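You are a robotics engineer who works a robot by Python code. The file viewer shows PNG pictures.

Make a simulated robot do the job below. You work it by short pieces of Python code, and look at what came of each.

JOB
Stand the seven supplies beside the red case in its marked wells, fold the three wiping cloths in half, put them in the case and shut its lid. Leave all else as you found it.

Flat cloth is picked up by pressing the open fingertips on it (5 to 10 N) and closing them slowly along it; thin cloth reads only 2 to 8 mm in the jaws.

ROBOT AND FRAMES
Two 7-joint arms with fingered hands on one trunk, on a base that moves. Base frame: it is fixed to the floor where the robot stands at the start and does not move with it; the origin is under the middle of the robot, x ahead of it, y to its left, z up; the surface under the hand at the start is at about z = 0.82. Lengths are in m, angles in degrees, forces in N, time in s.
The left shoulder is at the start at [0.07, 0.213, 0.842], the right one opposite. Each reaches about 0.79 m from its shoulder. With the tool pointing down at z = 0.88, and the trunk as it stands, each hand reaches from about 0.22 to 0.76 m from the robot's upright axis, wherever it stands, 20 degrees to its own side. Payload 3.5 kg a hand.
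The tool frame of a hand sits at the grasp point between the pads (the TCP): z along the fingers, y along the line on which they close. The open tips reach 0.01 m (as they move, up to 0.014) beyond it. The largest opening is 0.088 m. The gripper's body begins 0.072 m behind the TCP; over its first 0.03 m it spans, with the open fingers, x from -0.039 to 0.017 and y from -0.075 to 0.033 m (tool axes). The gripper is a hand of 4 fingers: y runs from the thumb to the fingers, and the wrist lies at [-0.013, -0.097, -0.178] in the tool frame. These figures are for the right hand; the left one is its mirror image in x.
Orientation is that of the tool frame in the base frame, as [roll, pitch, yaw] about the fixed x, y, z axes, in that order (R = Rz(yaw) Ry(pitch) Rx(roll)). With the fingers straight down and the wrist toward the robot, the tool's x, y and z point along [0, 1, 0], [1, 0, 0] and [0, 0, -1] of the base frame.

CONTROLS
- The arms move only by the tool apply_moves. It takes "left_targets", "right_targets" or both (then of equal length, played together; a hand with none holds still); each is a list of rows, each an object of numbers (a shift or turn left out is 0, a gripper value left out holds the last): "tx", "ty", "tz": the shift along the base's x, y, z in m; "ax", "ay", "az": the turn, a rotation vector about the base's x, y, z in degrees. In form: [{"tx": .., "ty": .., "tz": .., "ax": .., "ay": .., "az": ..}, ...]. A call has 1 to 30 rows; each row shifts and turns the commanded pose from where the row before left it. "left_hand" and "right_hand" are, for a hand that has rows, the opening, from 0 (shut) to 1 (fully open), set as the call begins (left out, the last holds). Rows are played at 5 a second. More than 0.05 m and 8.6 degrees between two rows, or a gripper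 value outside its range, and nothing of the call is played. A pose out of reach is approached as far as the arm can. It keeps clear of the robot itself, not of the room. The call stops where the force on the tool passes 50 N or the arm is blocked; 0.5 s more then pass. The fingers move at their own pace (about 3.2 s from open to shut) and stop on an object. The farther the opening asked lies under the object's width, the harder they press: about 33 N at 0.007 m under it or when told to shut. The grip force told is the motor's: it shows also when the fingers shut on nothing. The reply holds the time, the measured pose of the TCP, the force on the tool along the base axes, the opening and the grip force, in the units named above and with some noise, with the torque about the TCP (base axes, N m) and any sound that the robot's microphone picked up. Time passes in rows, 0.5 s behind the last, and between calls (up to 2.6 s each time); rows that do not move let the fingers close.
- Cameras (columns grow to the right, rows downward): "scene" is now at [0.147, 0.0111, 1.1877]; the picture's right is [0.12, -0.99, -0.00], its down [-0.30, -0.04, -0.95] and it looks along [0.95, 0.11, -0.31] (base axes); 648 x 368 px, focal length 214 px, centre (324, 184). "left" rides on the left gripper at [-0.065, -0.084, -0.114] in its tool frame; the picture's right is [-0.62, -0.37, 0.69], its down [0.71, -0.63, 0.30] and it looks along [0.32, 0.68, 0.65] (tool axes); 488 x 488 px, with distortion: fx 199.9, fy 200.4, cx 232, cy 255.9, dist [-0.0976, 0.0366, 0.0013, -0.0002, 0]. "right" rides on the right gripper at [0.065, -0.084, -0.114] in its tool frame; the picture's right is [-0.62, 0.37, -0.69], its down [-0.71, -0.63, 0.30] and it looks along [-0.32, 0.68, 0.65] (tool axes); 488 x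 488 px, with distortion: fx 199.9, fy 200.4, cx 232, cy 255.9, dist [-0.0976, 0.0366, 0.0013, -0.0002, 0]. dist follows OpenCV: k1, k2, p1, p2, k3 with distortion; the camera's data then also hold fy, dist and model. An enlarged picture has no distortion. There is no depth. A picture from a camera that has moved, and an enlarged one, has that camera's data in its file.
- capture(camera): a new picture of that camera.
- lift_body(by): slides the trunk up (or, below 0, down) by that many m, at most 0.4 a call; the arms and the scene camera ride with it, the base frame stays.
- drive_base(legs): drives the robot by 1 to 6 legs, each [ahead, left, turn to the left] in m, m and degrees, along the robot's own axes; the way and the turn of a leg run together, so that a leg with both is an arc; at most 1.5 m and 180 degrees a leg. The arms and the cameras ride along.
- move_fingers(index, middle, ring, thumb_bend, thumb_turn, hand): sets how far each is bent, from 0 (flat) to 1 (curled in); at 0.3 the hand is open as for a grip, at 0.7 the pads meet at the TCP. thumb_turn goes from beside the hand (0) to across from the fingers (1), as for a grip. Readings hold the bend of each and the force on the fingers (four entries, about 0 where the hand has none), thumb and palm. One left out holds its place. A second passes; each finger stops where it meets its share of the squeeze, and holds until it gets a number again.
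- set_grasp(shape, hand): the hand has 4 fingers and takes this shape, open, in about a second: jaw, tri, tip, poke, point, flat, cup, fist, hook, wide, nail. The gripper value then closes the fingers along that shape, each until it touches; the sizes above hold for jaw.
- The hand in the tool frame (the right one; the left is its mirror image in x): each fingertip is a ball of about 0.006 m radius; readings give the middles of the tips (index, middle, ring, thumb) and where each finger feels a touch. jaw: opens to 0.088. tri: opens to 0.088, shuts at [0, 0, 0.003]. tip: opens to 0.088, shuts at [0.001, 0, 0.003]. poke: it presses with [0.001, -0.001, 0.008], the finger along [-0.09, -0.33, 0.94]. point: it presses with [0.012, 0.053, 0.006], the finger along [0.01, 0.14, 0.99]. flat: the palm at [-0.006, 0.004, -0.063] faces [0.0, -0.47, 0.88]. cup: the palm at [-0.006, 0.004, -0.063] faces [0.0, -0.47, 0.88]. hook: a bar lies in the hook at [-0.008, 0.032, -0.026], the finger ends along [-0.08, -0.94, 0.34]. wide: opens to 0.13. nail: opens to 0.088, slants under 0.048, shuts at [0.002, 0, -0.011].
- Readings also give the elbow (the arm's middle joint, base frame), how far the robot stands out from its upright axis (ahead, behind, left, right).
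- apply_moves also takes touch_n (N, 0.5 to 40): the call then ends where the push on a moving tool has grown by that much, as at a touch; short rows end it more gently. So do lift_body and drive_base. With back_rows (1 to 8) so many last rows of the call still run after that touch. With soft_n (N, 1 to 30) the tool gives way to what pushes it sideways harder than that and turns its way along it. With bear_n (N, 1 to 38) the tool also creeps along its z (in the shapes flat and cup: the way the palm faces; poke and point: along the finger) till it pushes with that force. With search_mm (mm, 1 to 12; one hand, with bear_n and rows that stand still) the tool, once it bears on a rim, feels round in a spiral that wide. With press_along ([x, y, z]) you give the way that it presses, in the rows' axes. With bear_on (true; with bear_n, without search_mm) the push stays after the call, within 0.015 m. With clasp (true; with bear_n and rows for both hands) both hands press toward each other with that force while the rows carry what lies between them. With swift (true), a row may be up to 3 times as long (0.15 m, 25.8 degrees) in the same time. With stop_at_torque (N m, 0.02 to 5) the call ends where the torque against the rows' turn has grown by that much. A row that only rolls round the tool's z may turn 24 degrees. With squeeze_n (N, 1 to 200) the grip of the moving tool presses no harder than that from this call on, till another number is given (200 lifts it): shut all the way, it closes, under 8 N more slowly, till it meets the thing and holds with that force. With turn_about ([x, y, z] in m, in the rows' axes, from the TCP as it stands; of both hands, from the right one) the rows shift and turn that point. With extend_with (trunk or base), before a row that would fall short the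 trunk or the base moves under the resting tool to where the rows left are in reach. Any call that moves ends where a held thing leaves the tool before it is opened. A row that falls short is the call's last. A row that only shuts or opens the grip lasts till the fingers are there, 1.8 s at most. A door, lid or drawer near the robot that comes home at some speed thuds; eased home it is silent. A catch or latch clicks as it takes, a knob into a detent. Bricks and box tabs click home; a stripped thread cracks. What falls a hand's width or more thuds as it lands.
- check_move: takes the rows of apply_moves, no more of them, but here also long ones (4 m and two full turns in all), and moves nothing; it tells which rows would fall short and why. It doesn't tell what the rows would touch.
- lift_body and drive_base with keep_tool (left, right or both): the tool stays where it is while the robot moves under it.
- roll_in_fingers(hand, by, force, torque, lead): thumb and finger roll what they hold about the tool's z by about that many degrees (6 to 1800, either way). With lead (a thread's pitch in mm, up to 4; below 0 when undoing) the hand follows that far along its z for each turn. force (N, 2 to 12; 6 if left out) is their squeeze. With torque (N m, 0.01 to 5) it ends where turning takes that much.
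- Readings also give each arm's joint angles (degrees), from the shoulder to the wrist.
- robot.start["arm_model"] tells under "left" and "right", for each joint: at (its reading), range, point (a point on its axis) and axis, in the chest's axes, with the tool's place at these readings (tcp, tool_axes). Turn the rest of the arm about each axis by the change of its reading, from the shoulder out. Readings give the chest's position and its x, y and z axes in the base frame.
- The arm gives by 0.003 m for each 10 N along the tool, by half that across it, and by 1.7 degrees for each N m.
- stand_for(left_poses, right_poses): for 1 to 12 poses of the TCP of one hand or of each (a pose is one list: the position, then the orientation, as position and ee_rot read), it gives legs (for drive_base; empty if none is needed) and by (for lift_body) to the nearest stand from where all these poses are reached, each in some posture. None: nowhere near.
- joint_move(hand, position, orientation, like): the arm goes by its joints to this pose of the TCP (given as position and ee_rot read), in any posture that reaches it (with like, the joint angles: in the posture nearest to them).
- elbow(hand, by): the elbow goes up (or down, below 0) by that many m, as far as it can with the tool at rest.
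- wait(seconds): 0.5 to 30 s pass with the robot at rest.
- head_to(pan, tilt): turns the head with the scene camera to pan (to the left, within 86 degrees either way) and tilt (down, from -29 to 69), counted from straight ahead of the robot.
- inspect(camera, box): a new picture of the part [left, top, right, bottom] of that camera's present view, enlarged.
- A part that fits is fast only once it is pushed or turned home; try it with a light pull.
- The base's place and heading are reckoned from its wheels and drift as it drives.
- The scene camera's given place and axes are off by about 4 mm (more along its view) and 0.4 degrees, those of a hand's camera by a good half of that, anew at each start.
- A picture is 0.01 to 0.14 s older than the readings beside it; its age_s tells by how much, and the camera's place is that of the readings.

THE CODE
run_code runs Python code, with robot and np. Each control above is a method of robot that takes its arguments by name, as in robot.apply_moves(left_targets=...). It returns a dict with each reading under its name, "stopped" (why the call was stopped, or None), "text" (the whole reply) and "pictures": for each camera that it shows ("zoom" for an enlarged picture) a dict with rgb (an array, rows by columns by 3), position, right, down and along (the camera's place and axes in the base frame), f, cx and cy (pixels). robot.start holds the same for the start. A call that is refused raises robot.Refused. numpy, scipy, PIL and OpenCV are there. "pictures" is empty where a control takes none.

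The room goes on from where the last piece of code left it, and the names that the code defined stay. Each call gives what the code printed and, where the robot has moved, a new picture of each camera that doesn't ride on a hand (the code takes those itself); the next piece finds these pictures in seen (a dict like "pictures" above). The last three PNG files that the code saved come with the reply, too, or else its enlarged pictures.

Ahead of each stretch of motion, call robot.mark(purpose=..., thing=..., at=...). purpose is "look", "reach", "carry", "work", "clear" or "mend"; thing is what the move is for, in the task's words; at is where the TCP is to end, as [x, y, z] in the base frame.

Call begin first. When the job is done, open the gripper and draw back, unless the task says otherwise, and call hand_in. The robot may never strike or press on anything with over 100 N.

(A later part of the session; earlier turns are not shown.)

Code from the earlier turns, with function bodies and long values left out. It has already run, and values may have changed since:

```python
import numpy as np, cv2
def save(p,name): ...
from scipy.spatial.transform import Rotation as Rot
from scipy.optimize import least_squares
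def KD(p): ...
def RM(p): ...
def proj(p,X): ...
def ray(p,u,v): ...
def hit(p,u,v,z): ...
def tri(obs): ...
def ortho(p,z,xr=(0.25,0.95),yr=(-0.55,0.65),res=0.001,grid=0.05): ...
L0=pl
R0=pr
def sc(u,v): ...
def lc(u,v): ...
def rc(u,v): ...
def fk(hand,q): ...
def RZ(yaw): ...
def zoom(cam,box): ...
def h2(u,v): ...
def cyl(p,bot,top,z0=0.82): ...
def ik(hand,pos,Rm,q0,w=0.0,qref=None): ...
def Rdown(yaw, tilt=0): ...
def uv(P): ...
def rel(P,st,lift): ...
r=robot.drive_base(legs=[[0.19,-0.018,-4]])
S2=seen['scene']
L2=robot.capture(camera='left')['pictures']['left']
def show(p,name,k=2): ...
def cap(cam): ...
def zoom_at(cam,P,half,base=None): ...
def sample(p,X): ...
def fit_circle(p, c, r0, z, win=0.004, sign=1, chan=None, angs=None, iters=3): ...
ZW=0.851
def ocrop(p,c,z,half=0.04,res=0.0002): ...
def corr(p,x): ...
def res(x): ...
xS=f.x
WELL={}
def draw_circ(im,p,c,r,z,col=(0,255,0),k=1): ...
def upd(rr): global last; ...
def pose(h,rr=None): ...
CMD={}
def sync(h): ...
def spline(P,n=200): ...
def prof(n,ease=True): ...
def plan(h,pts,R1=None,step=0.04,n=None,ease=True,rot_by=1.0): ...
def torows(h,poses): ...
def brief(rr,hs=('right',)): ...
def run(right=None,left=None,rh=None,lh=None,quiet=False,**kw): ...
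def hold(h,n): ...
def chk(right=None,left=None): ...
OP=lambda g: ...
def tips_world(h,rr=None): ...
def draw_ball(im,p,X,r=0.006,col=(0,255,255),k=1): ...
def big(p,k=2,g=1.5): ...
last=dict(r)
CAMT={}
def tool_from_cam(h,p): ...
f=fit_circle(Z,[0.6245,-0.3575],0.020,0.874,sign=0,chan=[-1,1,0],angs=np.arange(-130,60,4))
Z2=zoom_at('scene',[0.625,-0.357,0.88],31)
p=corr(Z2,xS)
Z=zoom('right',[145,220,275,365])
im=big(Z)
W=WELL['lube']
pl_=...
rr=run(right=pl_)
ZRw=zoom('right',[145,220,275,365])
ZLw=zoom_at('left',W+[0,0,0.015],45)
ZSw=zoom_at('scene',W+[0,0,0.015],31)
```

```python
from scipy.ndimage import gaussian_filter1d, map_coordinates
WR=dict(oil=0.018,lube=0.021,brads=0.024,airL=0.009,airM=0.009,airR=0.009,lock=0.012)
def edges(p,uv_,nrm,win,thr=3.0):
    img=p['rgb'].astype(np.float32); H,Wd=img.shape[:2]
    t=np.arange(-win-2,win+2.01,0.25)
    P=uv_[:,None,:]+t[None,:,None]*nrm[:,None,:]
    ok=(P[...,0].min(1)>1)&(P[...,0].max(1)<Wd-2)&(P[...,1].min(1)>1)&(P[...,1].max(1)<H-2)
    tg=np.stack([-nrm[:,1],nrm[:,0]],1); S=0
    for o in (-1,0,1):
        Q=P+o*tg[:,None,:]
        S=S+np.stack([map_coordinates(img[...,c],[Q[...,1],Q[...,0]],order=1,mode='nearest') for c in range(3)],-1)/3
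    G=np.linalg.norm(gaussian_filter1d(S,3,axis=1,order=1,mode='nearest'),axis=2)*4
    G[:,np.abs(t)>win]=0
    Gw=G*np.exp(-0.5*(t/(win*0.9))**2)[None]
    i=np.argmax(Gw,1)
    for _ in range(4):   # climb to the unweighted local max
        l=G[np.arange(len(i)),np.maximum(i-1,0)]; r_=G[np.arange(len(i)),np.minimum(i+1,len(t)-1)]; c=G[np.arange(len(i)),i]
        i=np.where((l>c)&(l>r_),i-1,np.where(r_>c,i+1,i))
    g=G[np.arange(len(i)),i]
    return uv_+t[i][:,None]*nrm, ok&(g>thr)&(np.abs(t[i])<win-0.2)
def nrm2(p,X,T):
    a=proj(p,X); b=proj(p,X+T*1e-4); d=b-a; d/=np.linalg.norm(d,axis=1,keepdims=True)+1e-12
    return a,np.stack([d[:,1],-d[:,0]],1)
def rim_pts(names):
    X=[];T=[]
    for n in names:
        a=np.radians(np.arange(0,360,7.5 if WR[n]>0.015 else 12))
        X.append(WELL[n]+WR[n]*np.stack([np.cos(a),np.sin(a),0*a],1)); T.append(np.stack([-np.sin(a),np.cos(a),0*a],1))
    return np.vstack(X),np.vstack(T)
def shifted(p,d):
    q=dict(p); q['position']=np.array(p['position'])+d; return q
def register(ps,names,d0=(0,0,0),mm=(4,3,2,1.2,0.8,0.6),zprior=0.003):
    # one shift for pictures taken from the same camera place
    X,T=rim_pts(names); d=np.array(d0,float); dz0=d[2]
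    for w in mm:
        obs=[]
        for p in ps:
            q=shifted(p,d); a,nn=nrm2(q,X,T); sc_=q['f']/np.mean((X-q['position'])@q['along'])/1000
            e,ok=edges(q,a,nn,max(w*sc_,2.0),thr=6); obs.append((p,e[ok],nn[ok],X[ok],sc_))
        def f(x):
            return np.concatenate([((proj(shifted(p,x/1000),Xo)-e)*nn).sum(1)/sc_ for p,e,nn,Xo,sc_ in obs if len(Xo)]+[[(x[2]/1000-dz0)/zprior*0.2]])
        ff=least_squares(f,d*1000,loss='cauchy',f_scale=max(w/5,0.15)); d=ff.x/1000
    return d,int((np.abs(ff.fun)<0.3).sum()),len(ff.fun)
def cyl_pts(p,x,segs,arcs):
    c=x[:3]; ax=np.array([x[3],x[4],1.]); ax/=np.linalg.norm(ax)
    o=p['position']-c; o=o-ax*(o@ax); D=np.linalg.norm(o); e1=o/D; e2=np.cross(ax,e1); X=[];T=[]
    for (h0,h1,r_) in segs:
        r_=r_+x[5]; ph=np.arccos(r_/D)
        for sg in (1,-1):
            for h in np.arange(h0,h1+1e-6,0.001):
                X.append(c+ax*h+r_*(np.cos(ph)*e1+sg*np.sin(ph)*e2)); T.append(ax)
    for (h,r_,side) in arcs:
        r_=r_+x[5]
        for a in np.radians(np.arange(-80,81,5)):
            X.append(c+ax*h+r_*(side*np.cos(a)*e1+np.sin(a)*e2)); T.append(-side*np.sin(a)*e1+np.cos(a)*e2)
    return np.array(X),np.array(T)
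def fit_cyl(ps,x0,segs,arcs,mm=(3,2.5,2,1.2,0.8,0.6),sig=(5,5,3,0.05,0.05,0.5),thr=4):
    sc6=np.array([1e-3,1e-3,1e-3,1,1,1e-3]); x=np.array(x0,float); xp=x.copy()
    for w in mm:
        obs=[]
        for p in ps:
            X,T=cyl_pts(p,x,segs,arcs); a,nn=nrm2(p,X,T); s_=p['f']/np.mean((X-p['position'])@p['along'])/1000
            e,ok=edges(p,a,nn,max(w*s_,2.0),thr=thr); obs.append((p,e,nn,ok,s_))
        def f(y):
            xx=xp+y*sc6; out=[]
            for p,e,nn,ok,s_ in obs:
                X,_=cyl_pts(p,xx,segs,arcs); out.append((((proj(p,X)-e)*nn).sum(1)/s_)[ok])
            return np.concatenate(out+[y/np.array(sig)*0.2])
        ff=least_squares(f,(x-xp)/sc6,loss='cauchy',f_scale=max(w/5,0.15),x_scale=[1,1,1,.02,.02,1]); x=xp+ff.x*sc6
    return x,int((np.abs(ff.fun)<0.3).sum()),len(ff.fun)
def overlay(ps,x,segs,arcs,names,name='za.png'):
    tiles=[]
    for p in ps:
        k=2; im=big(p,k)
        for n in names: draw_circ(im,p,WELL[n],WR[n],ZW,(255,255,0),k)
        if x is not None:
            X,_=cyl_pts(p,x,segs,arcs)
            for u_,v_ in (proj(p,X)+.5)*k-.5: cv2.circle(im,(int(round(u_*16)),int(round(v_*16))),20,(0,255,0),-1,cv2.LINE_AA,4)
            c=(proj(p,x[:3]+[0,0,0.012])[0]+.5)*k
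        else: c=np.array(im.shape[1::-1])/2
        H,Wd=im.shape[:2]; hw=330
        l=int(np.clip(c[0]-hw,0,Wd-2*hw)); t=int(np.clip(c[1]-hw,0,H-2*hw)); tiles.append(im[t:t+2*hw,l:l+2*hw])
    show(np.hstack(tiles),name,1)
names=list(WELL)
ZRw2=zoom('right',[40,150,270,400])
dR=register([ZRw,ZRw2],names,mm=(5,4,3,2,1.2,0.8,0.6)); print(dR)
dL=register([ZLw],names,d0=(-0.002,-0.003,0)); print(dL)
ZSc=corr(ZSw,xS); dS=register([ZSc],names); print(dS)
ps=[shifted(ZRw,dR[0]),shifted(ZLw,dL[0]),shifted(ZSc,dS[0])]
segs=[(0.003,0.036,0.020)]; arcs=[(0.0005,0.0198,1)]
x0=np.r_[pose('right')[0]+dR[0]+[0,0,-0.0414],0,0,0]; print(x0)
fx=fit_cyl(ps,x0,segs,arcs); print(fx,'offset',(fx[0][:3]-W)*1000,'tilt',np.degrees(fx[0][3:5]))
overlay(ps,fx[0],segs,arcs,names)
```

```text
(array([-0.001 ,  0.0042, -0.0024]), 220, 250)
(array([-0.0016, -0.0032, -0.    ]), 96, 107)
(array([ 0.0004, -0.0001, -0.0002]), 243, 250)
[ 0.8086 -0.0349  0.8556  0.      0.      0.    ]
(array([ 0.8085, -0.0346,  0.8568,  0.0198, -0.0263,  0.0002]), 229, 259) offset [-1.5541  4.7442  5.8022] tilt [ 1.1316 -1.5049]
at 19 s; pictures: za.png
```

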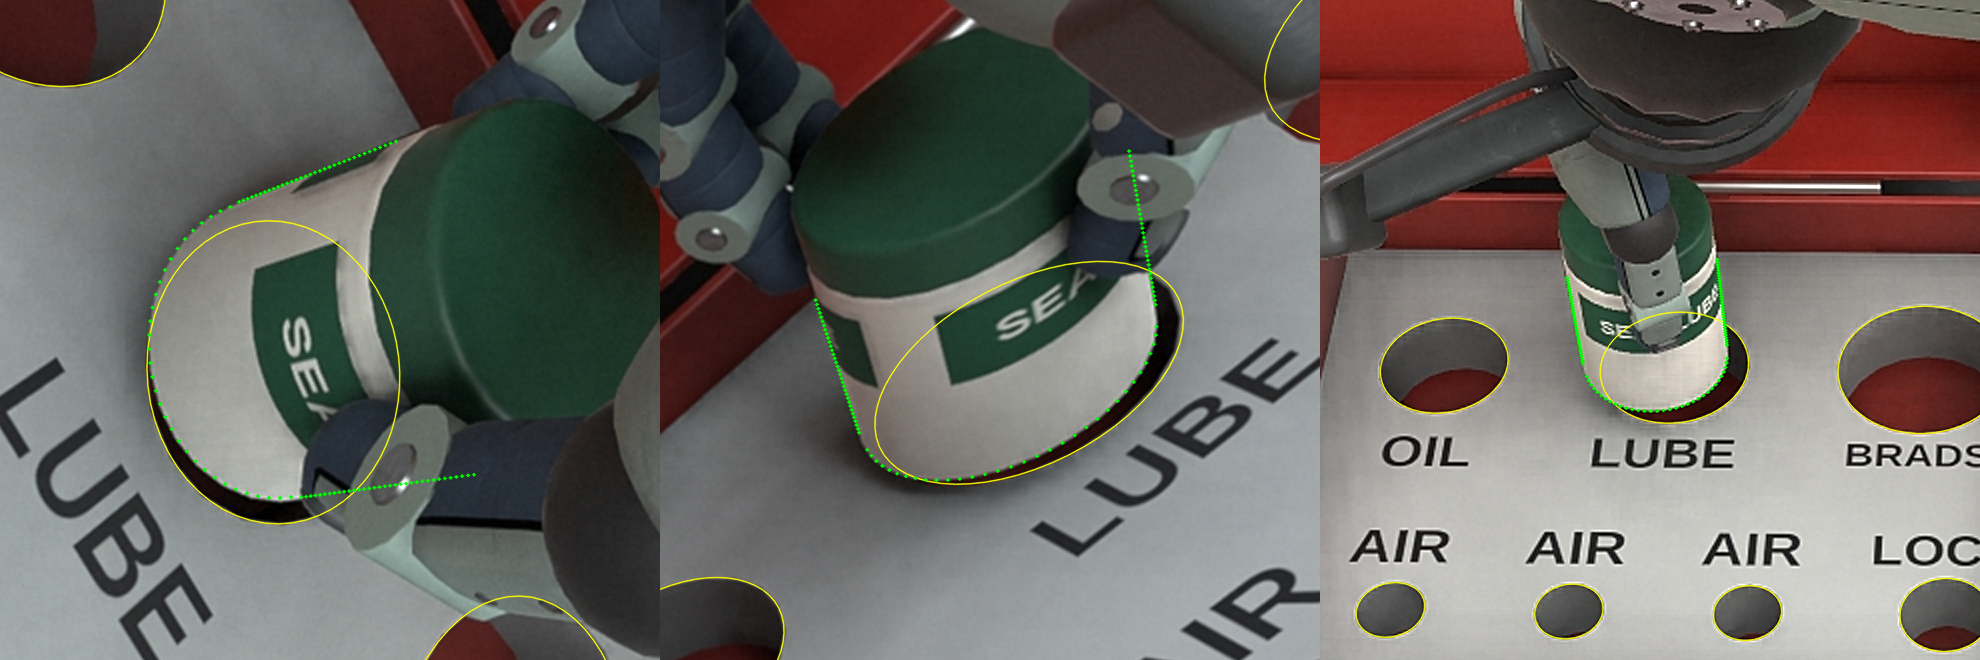

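```python
def corrected(h,x,target,dz,tilt_gain=1.0):
    # commanded pose that puts the foot over target, upright; dz lowers it
    p,Rm=CMD[h]; ax=np.array([x[3],x[4],1.]); ax/=np.linalg.norm(ax)
    Q=Rot.from_rotvec(np.cross(ax,[0,0,1.])*tilt_gain).as_matrix()
    arm=np.array([0,0,FOOT])   # foot -> TCP
    p2=p+(Q@arm-arm)+np.r_[(target-x[:3])[:2],dz]
    return p2,Q@Rm
DL=dL[0]; DS=dS[0]; DR=dR[0]
def measure(Wn,segs,arcs,names,xg=None,show_=True,sig=(5,5,3,0.05,0.05,0.5),mm=(3,2.5,2,1.2,0.8,0.6),cams='rls'):
    global DL,DS,DR,PS
    W=WELL[Wn]
    a=zoom('right',[150,235,260,355]); b=zoom('right',[40,150,270,400])
    l=zoom_at('left',W+[0,0,0.012],45,L2); s_=corr(zoom_at('scene',W+[0,0,0.012],31,S2),xS)
    r1=register([a,b],names,d0=DR); r2=register([l],names,d0=DL,mm=(2,1.2,0.8,0.6)); r3=register([s_],names,d0=DS,mm=(2,1.2,0.8,0.6))
    DR,DL,DS=r1[0],r2[0],r3[0]; print('reg',r1,r2,r3)
    PS=[shifted(a,DR),shifted(l,DL),shifted(s_,DS)]
    p,Rm=pose('right')
    x0=np.r_[p+DR+Rm@INH,0,0,0] if xg is None else xg
    fx=fit_cyl([q for q,c in zip(PS,'rls') if c in cams],x0,segs,arcs,sig=sig,mm=mm); x=fx[0]
    print('inl',fx[1:],'offset mm',((x[:3]-W)*1000).round(2),'tilt',np.degrees(x[3:5]).round(2),'dr',round(x[5]*1000,2),'in hand',Rm.T@(x[:3]-p-DR))
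    if show_: overlay(PS,x,segs,arcs,names)
    return x
FOOT=0.0414; INH=np.array([0,0,0.0405])
p2,R2_=corrected('right',fx[0],W,-0.003,0.8)
rr=run(right=plan('right',[p2],R2_,n=2))
x=measure('lube',segs,arcs,names)
```

```text
t 20.0 stopped None
  right [0.8107, -0.0433, 0.8962] [179.2, 1.2, 95.1] F [0.3, -0.1, -0.5] gap 0.0329 grip 10.4 ff [4.3, 4.3, 0.0, 0.0, 9.0, 0.1] elbow [0.519, -0.218, 1.205]
  > right joints allow a turn about the tool's z of: [30.0, -80.0]
reg (array([-0.0011,  0.004 , -0.0023]), 197, 235) (array([-0.0017, -0.0032,  0.0001]), 102, 119) (array([ 0.0004, -0.0002, -0.0003]), 246, 257)
inl (227, 260) offset mm [ 0.03 -0.12  2.73] tilt [ 0.75 -0.53] dr 0.17 in hand [ 0.0006 -0.0001  0.0402]
at 20 s; pictures: scene, za.png
```

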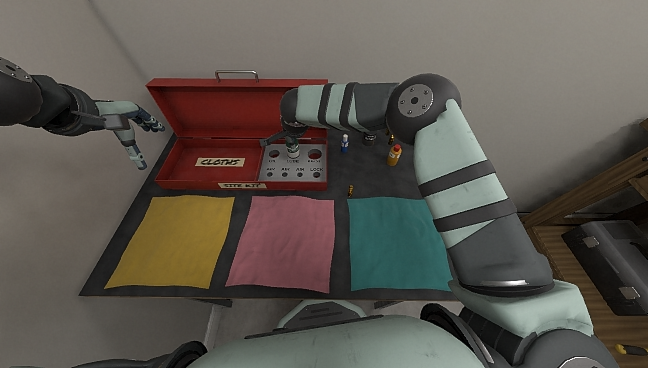

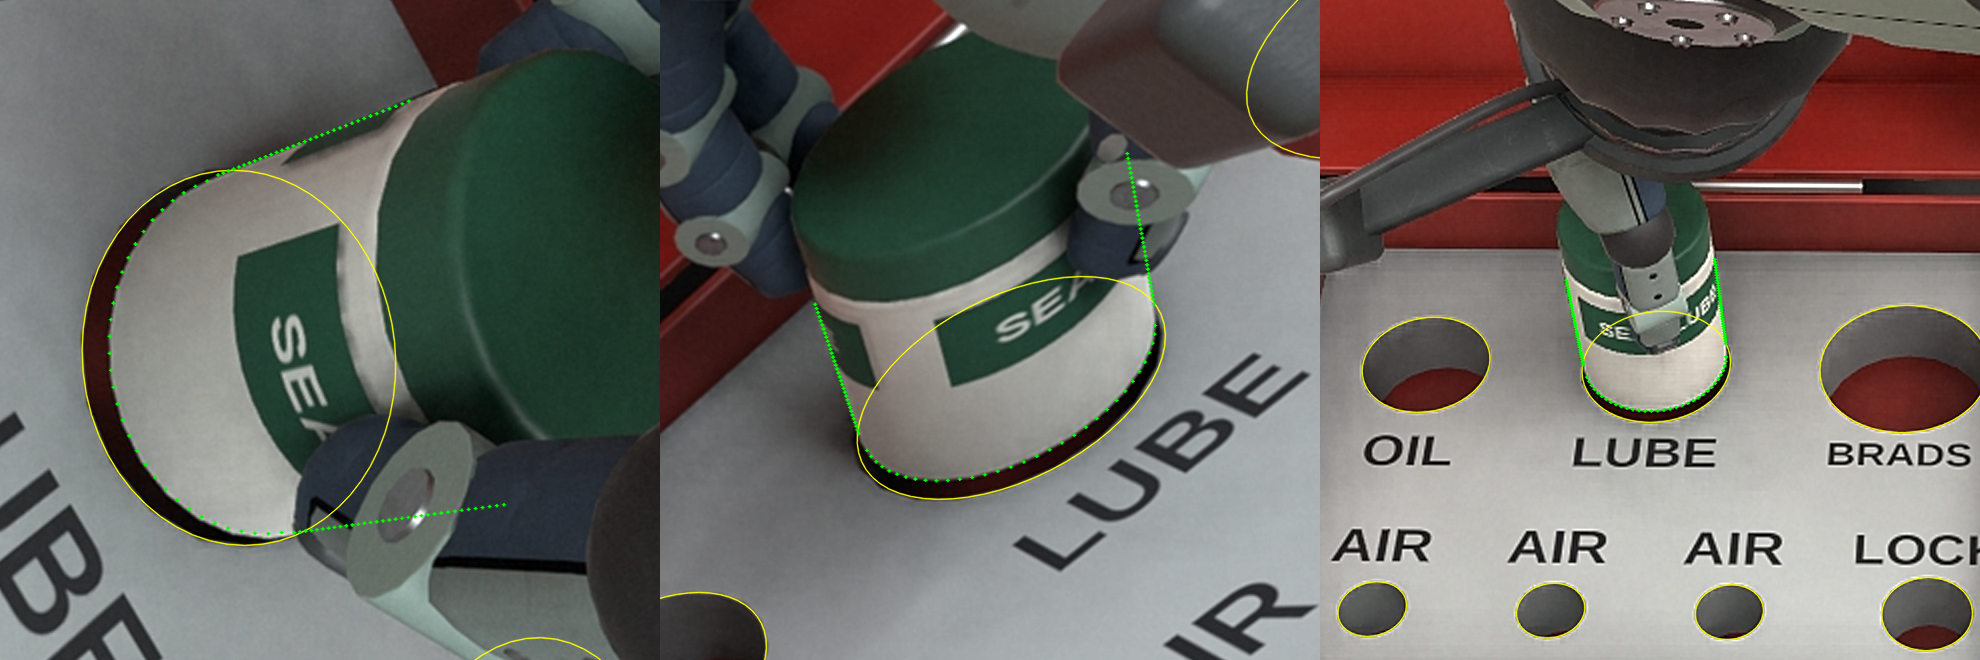

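```python
p=PS[2]
for zf in (0.826,0.828,0.830,0.832):
    f=fit_circle(p,WELL['brads'],0.024,zf,win=0.003,sign=0,chan=[1,-1,0],angs=np.arange(-70,45,4)); print(zf,(f[0]-WELL['brads'])[:2]*1000,f[1:])
p0=CMD['right'][0]
rr=run(right=plan('right',[p0+[0,0,-0.030]],step=0.005,ease=False),touch_n=3.5)
print('down',(pose('right')[0]-p0)*1000)
show(big(zoom_at('left',W+[0,0,0.012],45,L2)),'za.png',1)
```

```text
0.826 [ 2.5862 -0.238 ] (np.float64(0.024269613013599447), 0.08407167058454429, 29)
0.828 [0.8793 0.0154] (np.float64(0.024191588875272504), 0.08010500014955096, 29)
0.83 [-0.8358  0.2647] (np.float64(0.02409744093517328), 0.09978583526130264, 29)
0.832 [-2.488   0.4864] (np.float64(0.02394966485415683), 0.08698063277895463, 29)
t 22.1 stopped stopped in row 7 (right hand): the force on the tool changed by as much as was asked; the commanded pose now lies on the row's line, as far along as the tool got
  right [0.8109, -0.0429, 0.8719] [179.2, 1.3, 95.1] F [0.6, -0.4, 0.7] gap 0.0337 grip 10.1 ff [4.6, 4.5, 0.0, 0.1, 9.0, 0.0] elbow [0.524, -0.216, 1.1911]
  > right joints allow a turn about the tool's z of: [30.0, -80.0]
  > stopped in row 7 (right hand): the force on the tool changed by as much as was asked; the commanded pose now lies on the row's line, as far along as the tool got
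down [ -0.0186   0.2759 -23.0857]
at 22 s; pictures: scene, za.png
```

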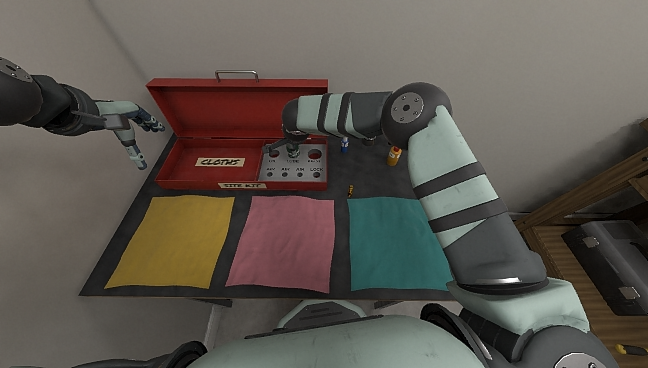

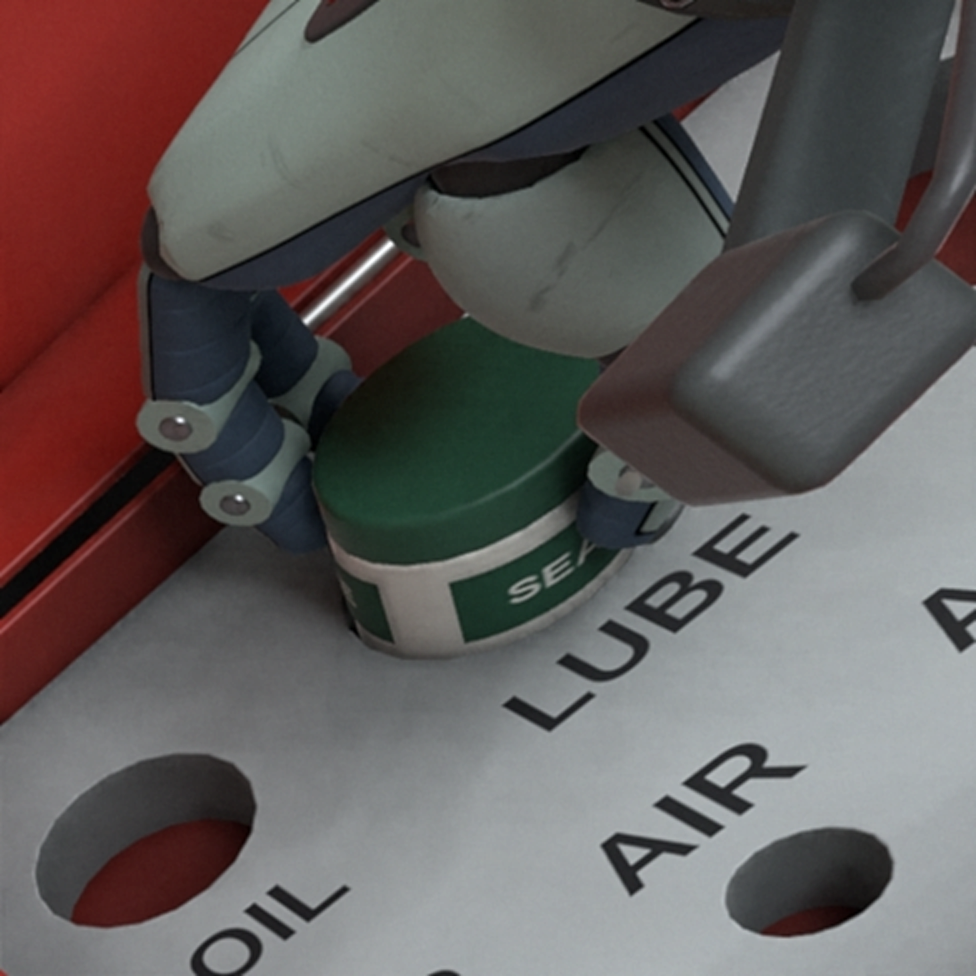

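```python
def leave_to(hover,yaw,gap,thing,via_z=0.935,nstill=3,final=None):
    p0=CMD['right'][0]; hover=np.array(hover)
    robot.mark(purpose='clear',thing=LASTTHING,at=list(p0+[0,0,0.04]))
    d=hover-p0; d[2]=0; dn=d/np.linalg.norm(d)
    up=np.r_[p0[:2],max(via_z-0.02,p0[2]+0.03)]
    pts=[up,np.r_[(p0+dn*0.04)[:2],via_z+0.005],np.r_[(hover-dn*0.04)[:2],max(via_z+0.005,hover[2]+0.012)],hover]
    pl_=plan('right',pts,Rdown(yaw))
    # first still rows while the fingers open, then the way up; the rest is the next reach
    k=next(i for i,(p,_) in enumerate(pl_) if p[2]>up[2]-0.002)
    return hold('right',nstill)+pl_
LASTTHING='seal lube jar'
p0=CMD['right'][0]
robot.mark(purpose='clear',thing='seal lube jar',at=list(p0+[0,0,0.04]))
rr=run(right=hold('right',2)+plan('right',[p0+[0,0,0.035]],step=0.02),rh=OP(0.054))
robot.mark(purpose='reach',thing='tool oil bottle',at=[0.731,-0.365,0.871])
rr=run(right=plan('right',[[0.803,-0.075,0.938],[0.74,-0.33,0.938],[0.731,-0.365,0.915]],Rdown(0)))
def hand_view(name='za.png',box=[145,220,275,365]):
    Z=zoom('right',box); return Z
Z=hand_view(); 
osegs=[(0.003,0.054,0.017)]; oarcs=[(0.0005,0.0168,1)]
Zs=corr(zoom_at('scene',[0.731,-0.365,0.86],31,S2),xS)
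fx=fit_cyl([Z],[0.7315,-0.365,0.82,0,0,0],osegs,oarcs,sig=(5,5,0.3,0.001,0.001,0.5)); print(fx)
overlay([Z,shifted(Zs,DS)],fx[0],osegs,oarcs,[])
```

```text
t 24.5 stopped None
  right [0.8107, -0.0433, 0.9066] [179.2, 1.2, 95.1] F [0.4, -0.1, 0.0] gap 0.0545 grip 0.1 ff [0.0, 0.0, 0.0, 0.0, 0.0, 0.0] elbow [0.5169, -0.2179, 1.2111]
  > right joints allow a turn about the tool's z of: [30.0, -80.0]
t 28.0 stopped None
  right [0.7309, -0.3655, 0.9141] [179.9, 0.0, 89.8] F [0.4, -0.2, -0.1] gap 0.0545 grip 0.0 ff [0.0, 0.0, 0.0, 0.0, 0.0, 0.1] elbow [0.3941, -0.4639, 1.2221]
  > right joints allow a turn about the tool's z of: [110.0, -130.0]
(array([ 0.7297, -0.3646,  0.82  , -0.0003, -0.0001,  0.0004]), 122, 143)
at 28 s; pictures: scene, za.png
```

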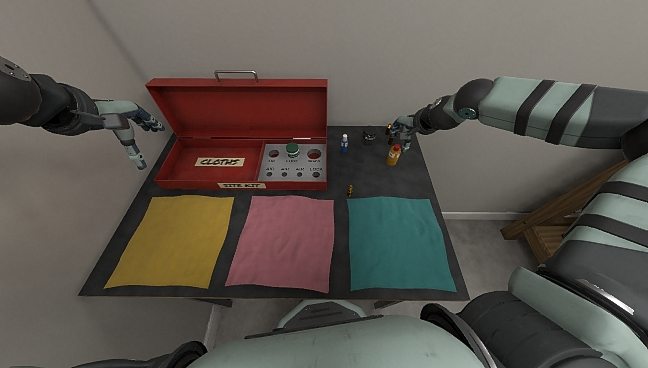

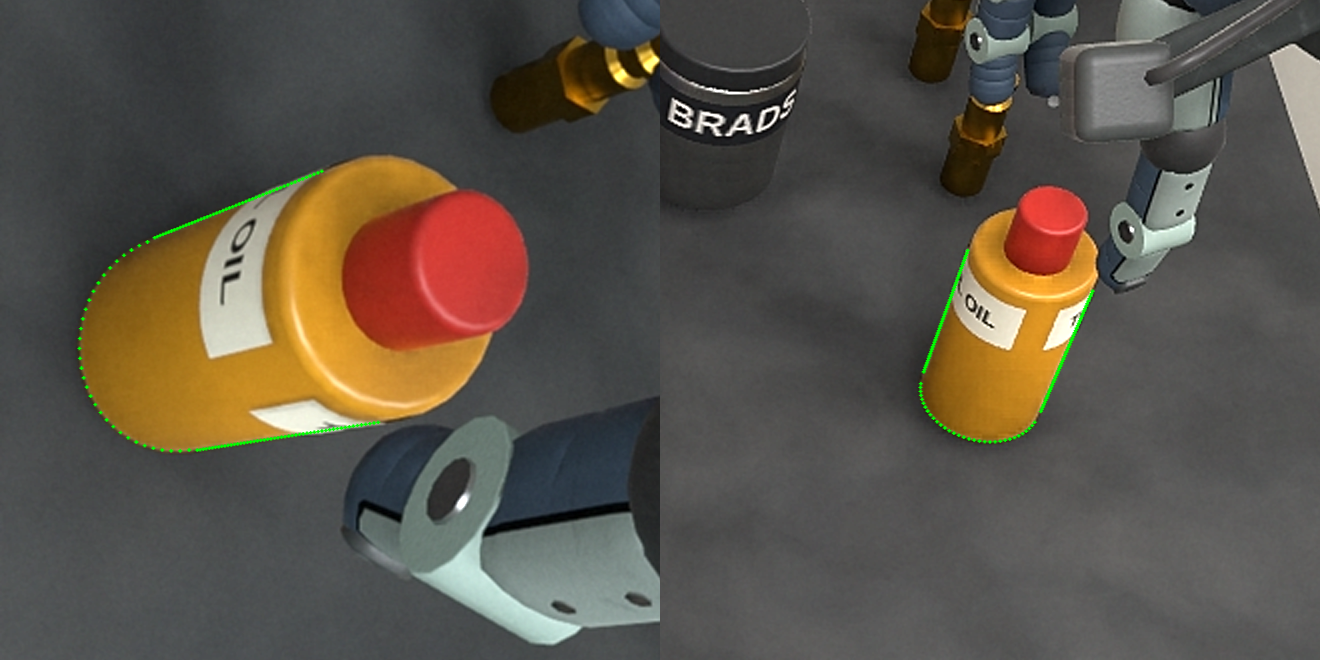

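```python
def grasp(thing,P,gap,sq=10,step=0.014):
    P=np.array(P,float); p0=CMD['right'][0]
    robot.mark(purpose='reach',thing=thing,at=list(P))
    run(right=plan('right',[np.r_[P[:2],p0[2]-0.4*(p0[2]-P[2])],P],step=step),rh=OP(gap),quiet=True)
    rr=run(right=hold('right',3),rh=0,squeeze_n=sq); print(rr['right_fingertips'])
    return rr
def carry(thing,Wn,yaw,clear=0.005,zc=0.945):
    p0=CMD['right'][0]; W=WELL[Wn]; T=W-DR+[0,0,clear+FOOT]
    d=T-p0; d[2]=0; dn=d/np.linalg.norm(d)
    robot.mark(purpose='carry',thing=thing,at=list(T-[0,0,clear+0.022]))
    pts=[p0+[0,0,0.035],np.r_[(p0+dn*0.05)[:2],zc],np.r_[(T-dn*0.05)[:2],zc],T-dn*0.003+[0,0,0.018],T]
    pl_=plan('right',pts,Rdown(yaw),rot_by=0.85)
    t=robot.check_move(right_targets=torows('right',pl_))['text']
    if 'every row is in reach' not in t: print(t); raise SystemExit
    return run(right=pl_)
rr=grasp('tool oil bottle',[0.7293,-0.3643,0.870],0.048,sq=8)
FOOT=0.049; INH=np.array([0,0,0.049])
assert 0.024<rr['right_finger_gap']<0.036
rr=carry('tool oil bottle','oil',12,zc=0.955)
osegs=[(0.003,0.054,0.0172)]; oarcs=[(0.0005,0.017,1)]
x=measure('oil',osegs,oarcs,[n for n in names if n!='lube'])
```

```text
t 31.6 stopped None
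  right [0.7293, -0.3642, 0.8697] [179.9, 0.1, 89.9] F [0.2, 0.0, 0.0] gap 0.0266 grip 7.8 ff [4.7, 2.9, 0.0, 0.0, 7.5, 0.0] elbow [0.4059, -0.465, 1.204]
  > right joints allow a turn about the tool's z of: [110.0, -130.0]
[[0.0068, 0.0179, 0.0026], [-0.0072, 0.0188, 0.004], [-0.0213, -0.006, -0.0524], [0.0002, -0.0202, 0.0033]]
t 35.8 stopped None
  right [0.8258, 0.02, 0.9069] [179.7, 0.1, 102.0] F [0.2, -0.3, -0.6] gap 0.0266 grip 8.6 ff [4.9, 3.0, 0.0, 0.0, 7.7, 0.1] elbow [0.5161, -0.166, 1.1887]
  > right joints allow a turn about the tool's z of: [10.0, -60.0]
reg (array([-0.0012,  0.0044, -0.0031]), 84, 100) (array([-0.0006, -0.0034, -0.0016]), 46, 61) (array([ 0.0004, -0.    , -0.0003]), 196, 201)
inl (304, 352) offset mm [ 0.39 -0.63  5.71] tilt [ 0.64 -0.44] dr -0.03 in hand [-0.0005 -0.0001  0.047 ]
at 36 s; pictures: scene, za.png
```

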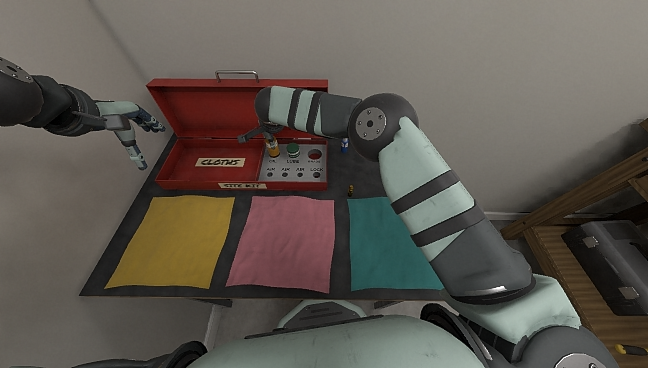

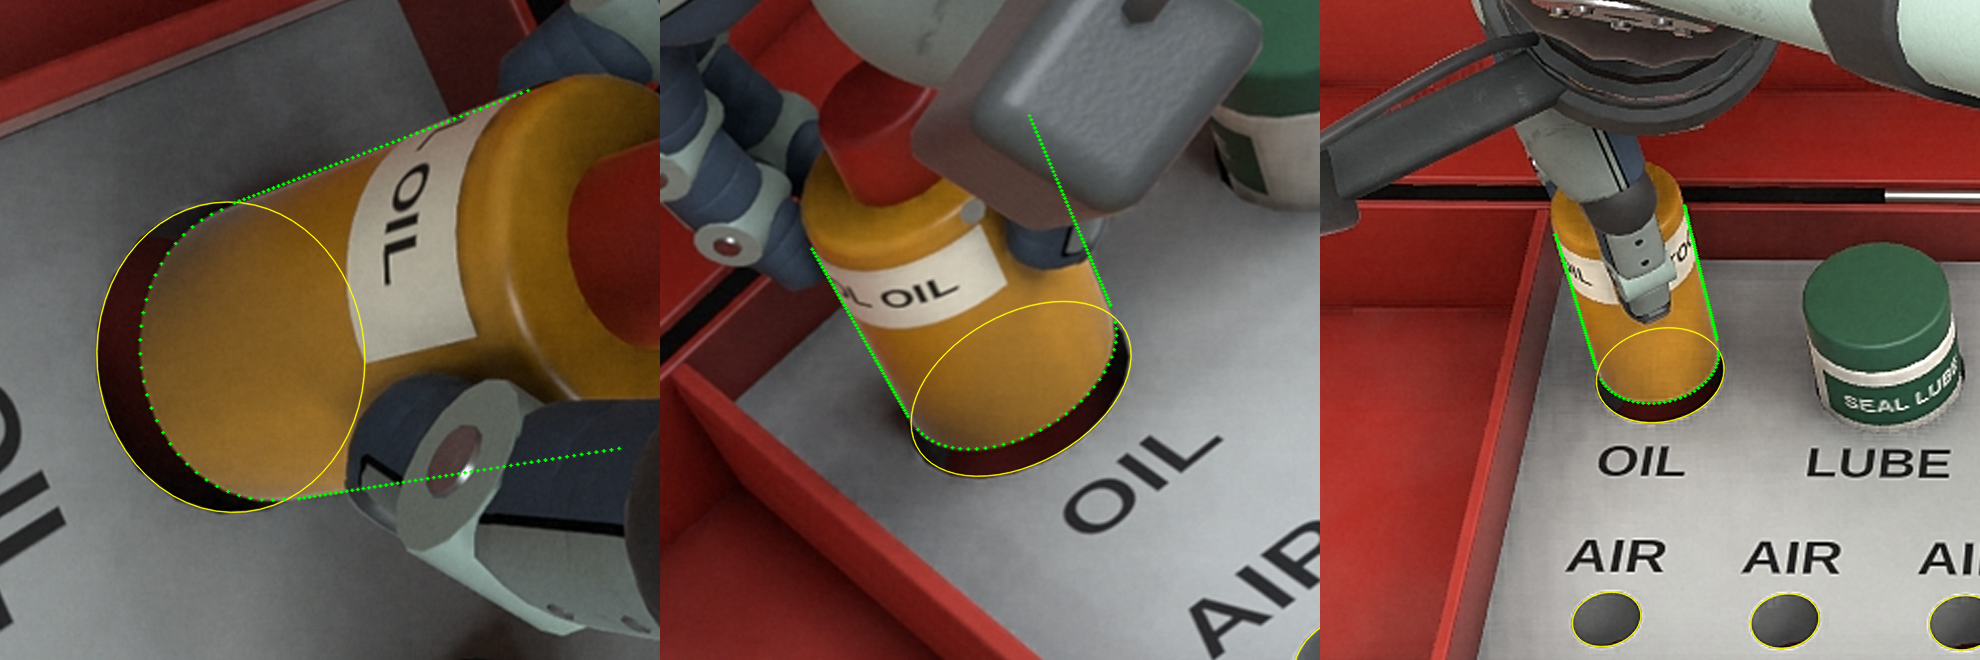

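```python
def insert(x,Wn,tilt_gain=0.7,touch=3.0,maxd=0.025):
    W=WELL[Wn]; z0=pose('right')[0][2]; h=x[2]-W[2]
    p2,R2_=corrected('right',x,W,-(h-0.003) if h>0.003 else 0,tilt_gain)
    hh=min(h,0.003)
    n=int(np.ceil((hh+maxd)/0.005))
    pl_=[(p2,R2_)]+[(p2-[0,0,(hh+maxd)*(i+1)/n],R2_) for i in range(n)]
    rr=run(right=pl_,touch_n=touch)
    depth=z0-pose('right')[0][2]-h; print('depth mm',round(depth*1000,1)); return depth
dep=insert(x,'oil')
```

```text
t 38.0 stopped stopped in row 7 (right hand): the force on the tool changed by as much as was asked; the commanded pose now lies on the row's line, as far along as the tool got
  right [0.8244, 0.021, 0.8802] [179.3, 0.4, 102.1] F [0.4, 0.0, 0.3] gap 0.0272 grip 8.1 ff [5.2, 3.2, 0.0, 0.1, 7.6, 0.1] elbow [0.52, -0.165, 1.1749]
  > right joints allow a turn about the tool's z of: [20.0, -60.0]
  > stopped in row 7 (right hand): the force on the tool changed by as much as was asked; the commanded pose now lies on the row's line, as far along as the tool got
depth mm 21.0
at 38 s; pictures: scene
```

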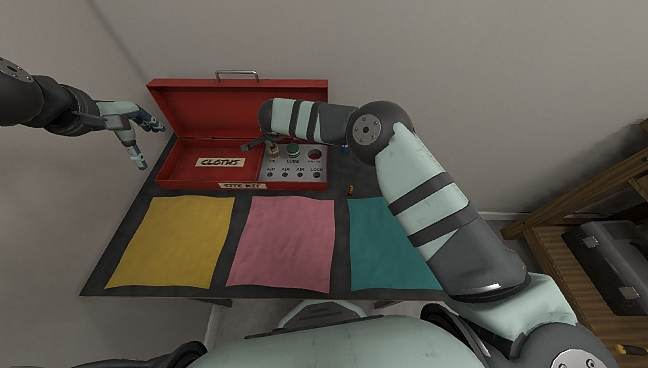

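```python
def leave(thing,gap,rise,nxt,hover,yaw,gap2=None,zc=0.94,nstill=2):
    p0=CMD['right'][0]; hover=np.array(hover,float)
    robot.mark(purpose='clear',thing=thing,at=list(p0+[0,0,rise]))
    pl_=plan('right',[p0+[0,0,rise]],step=0.02,ease=False,n=int(np.ceil(rise/0.016)))
    run(right=hold('right',nstill)+pl_,rh=OP(gap),quiet=True)
    if nxt is None: return
    p0=CMD['right'][0]; d=hover-p0; d[2]=0; dn=d/np.linalg.norm(d); zc=max(zc,p0[2]+0.005)
    robot.mark(purpose='reach',thing=nxt,at=list(hover-[0,0,0.035]))
    pl_=plan('right',[np.r_[(p0+dn*0.03)[:2],zc],np.r_[(hover-dn*0.035)[:2],max(hover[2]+0.02,zc-0.02)],hover],Rdown(yaw))
    t=robot.check_move(right_targets=torows('right',pl_))['text']
    if 'every row is in reach' not in t: print(t); raise SystemExit
    return run(right=pl_,rh=OP(gap2 or gap))
rr=leave('tool oil bottle',0.05,0.04,'brads jar',[0.8385,-0.315,0.898],-5,gap2=0.062)
Z=hand_view(); Zs=shifted(corr(zoom_at('scene',[0.8385,-0.315,0.85],31,S2),xS),DS)
bsegs=[(0.003,0.040,0.0232)]; barcs=[(0.0005,0.023,1)]
fx=fit_cyl([Z],[0.8385,-0.315,0.8215,0,0,0],bsegs,barcs,sig=(5,5,0.3,0.001,0.001,0.5),thr=1.0); print(fx)
f=fit_circle(Z,fx[0][:2],0.023,0.8765,sign=0,angs=np.arange(-130,60,4),win=0.003); print(f)
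im=big(Z,2,2.5); draw_circ(im,Z,f[0],f[1],0.8765,k=2); draw_circ(im,Z,fx[0],0.023+fx[0][5],0.822,(255,0,255),k=2); show(im,'zb.png',1)
overlay([Z,Zs],fx[0],bsegs,barcs,[])
```

```text
t 43.3 stopped None
  right [0.8414, -0.2894, 0.9128] [178.3, 2.6, 87.9] F [-0.4, 38.1, 17.4] gap 0.0617 grip 0.0 ff [0.0, 5.5, 29.2, 0.0, 0.0, 9.9] elbow [0.49, -0.3583, 1.2149]
  > right joints allow a turn about the tool's z of: [50.0, -70.0]
(array([ 0.8395, -0.3174,  0.8215,  0.0001,  0.0001,  0.0015]), 37, 63)
(array([ 0.8408, -0.3176,  0.8765]), np.float64(0.022476635820938777), 0.4675111193556125, 48)
at 43 s; pictures: scene, zb.png, za.png
```

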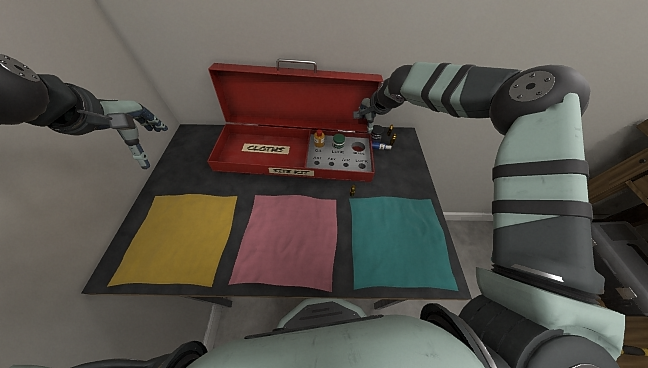

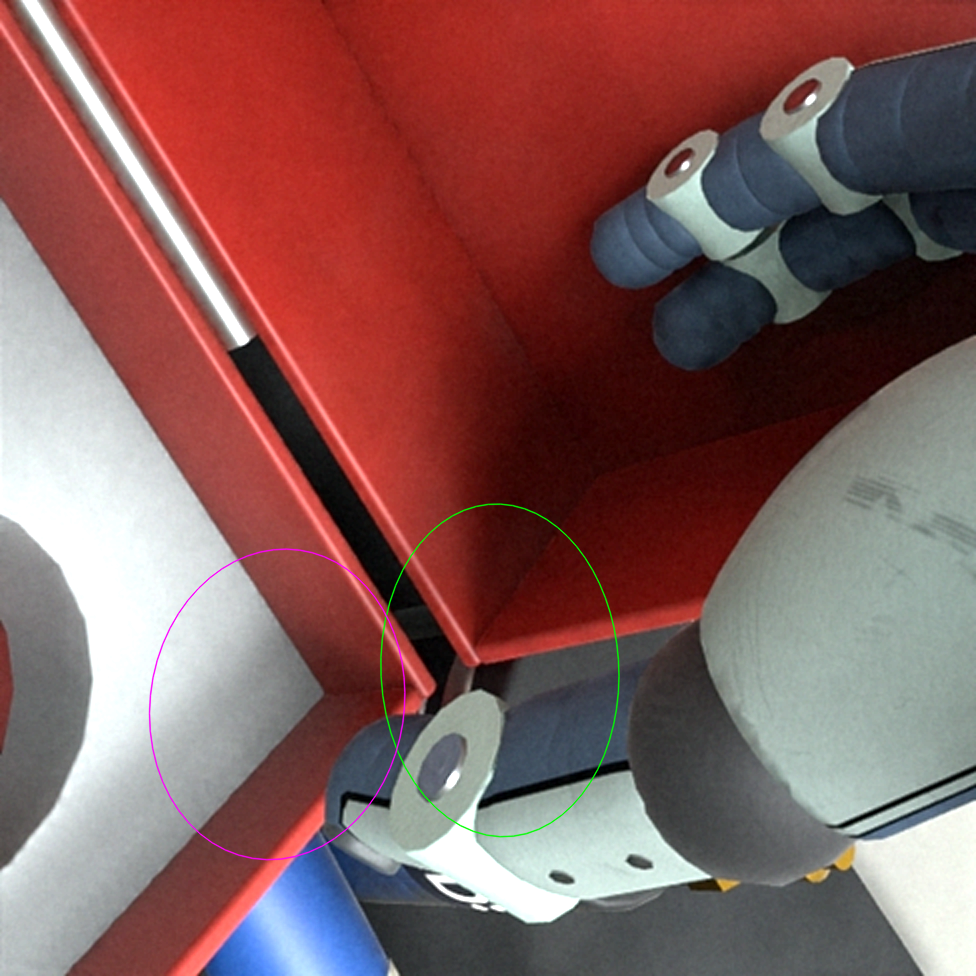

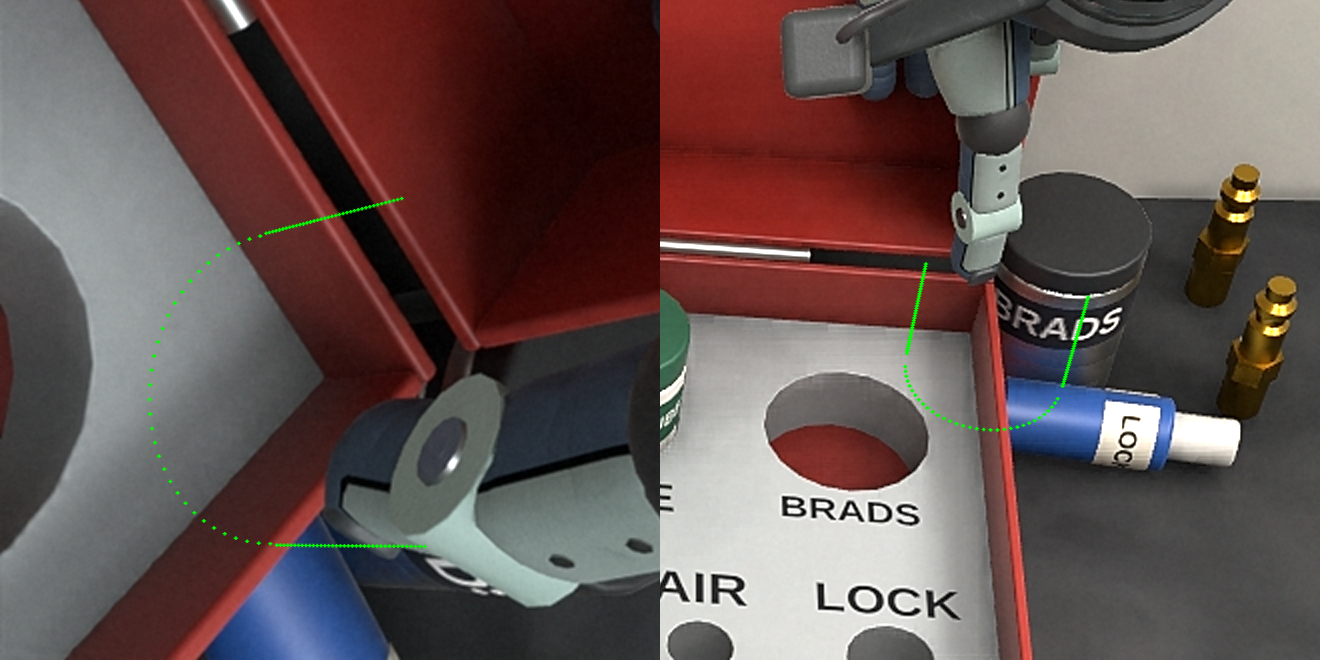

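```python
print(last['text'])
Z1=zoom('scene',[195,50,425,200]); show(Z1,'za.png',2)
Rc=cap('right'); Lc=cap('left'); show(np.hstack([Lc['rgb'],Rc['rgb']]),'zb.png',2)
Z2=zoom('scene',[335,95,425,160]); show(big(Z2),'zc.png',1)
```

```text
time: 43.3
left_position: [0.6659, 0.2379, 1.0888]
left_ee_rot: [179.4, 0.7, 85.9]
left_wrist_force: [-0.1, 0.1, -0.1]
left_ft_torque: [-0.01, -0.02, 0.0]
left_finger_gap: 0.0877
left_grasp_force: 0.0
left_shape: jaw
left_bend: [0.3, 0.3, 0.3, 0.3, 0.97]
left_finger forces: [0.0, 0.1, 0.0, 0.0, 0.0, 0.0]
left_fingertips: [[-0.0054, 0.0493, 0.0022], [0.0089, 0.0504, 0.0021], [0.0229, 0.0509, -0.0003], [-0.0007, -0.0505, 0.0007]]
left_joint angles: [162.6, 53.5, 47.8, 116.0, 69.7, -12.5, -33.0]
left_elbow: [0.364, 0.4029, 1.2791]
right_position: [0.8414, -0.2894, 0.9128]
right_ee_rot: [178.3, 2.6, 87.9]
right_wrist_force: [-0.4, 38.1, 17.4]
right_ft_torque: [-2.03, -0.18, 0.54]
right_finger_gap: 0.0617
right_grasp_force: 0.0
right_shape: tri
right_bend: [0.42, 0.43, 0.96, 0.41, 0.99]
right_finger forces: [0.0, 5.5, 29.2, 0.0, 0.0, 9.9]
right_fingertips: [[0.0081, 0.0377, 0.0026], [-0.0066, 0.0348, 0.0039], [-0.0208, -0.0057, -0.0473], [0.0002, -0.038, 0.0034]]
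right_touch: [-, [-0.0087, 0.0563, -0.03], [-0.0268, 0.0079, -0.031], -]
right_joint angles: [118.9, 23.3, 37.4, 73.1, 33.5, -4.9, -35.6]
right_elbow: [0.49, -0.3583, 1.2149]
right joints allow a turn about the tool's z of: [50.0, -70.0]
trunk travel left (down, up): [-0.664, 0.176]
robot x, y, heading: [0.1878, -0.0203, -3.9]
stands out: [0.73, 0.26, 0.53, 0.38]
chest position: [0.1884, -0.0119, 1.1007]
chest axes: [[0.9976, -0.0687, 0.0004], [0.0687, 0.9976, -0.0111], [0.0004, 0.0111, 0.9999]]
head pan, tilt: [-7.9, 56.0]
at 43 s; pictures: za.png, zb.png, zc.png
```

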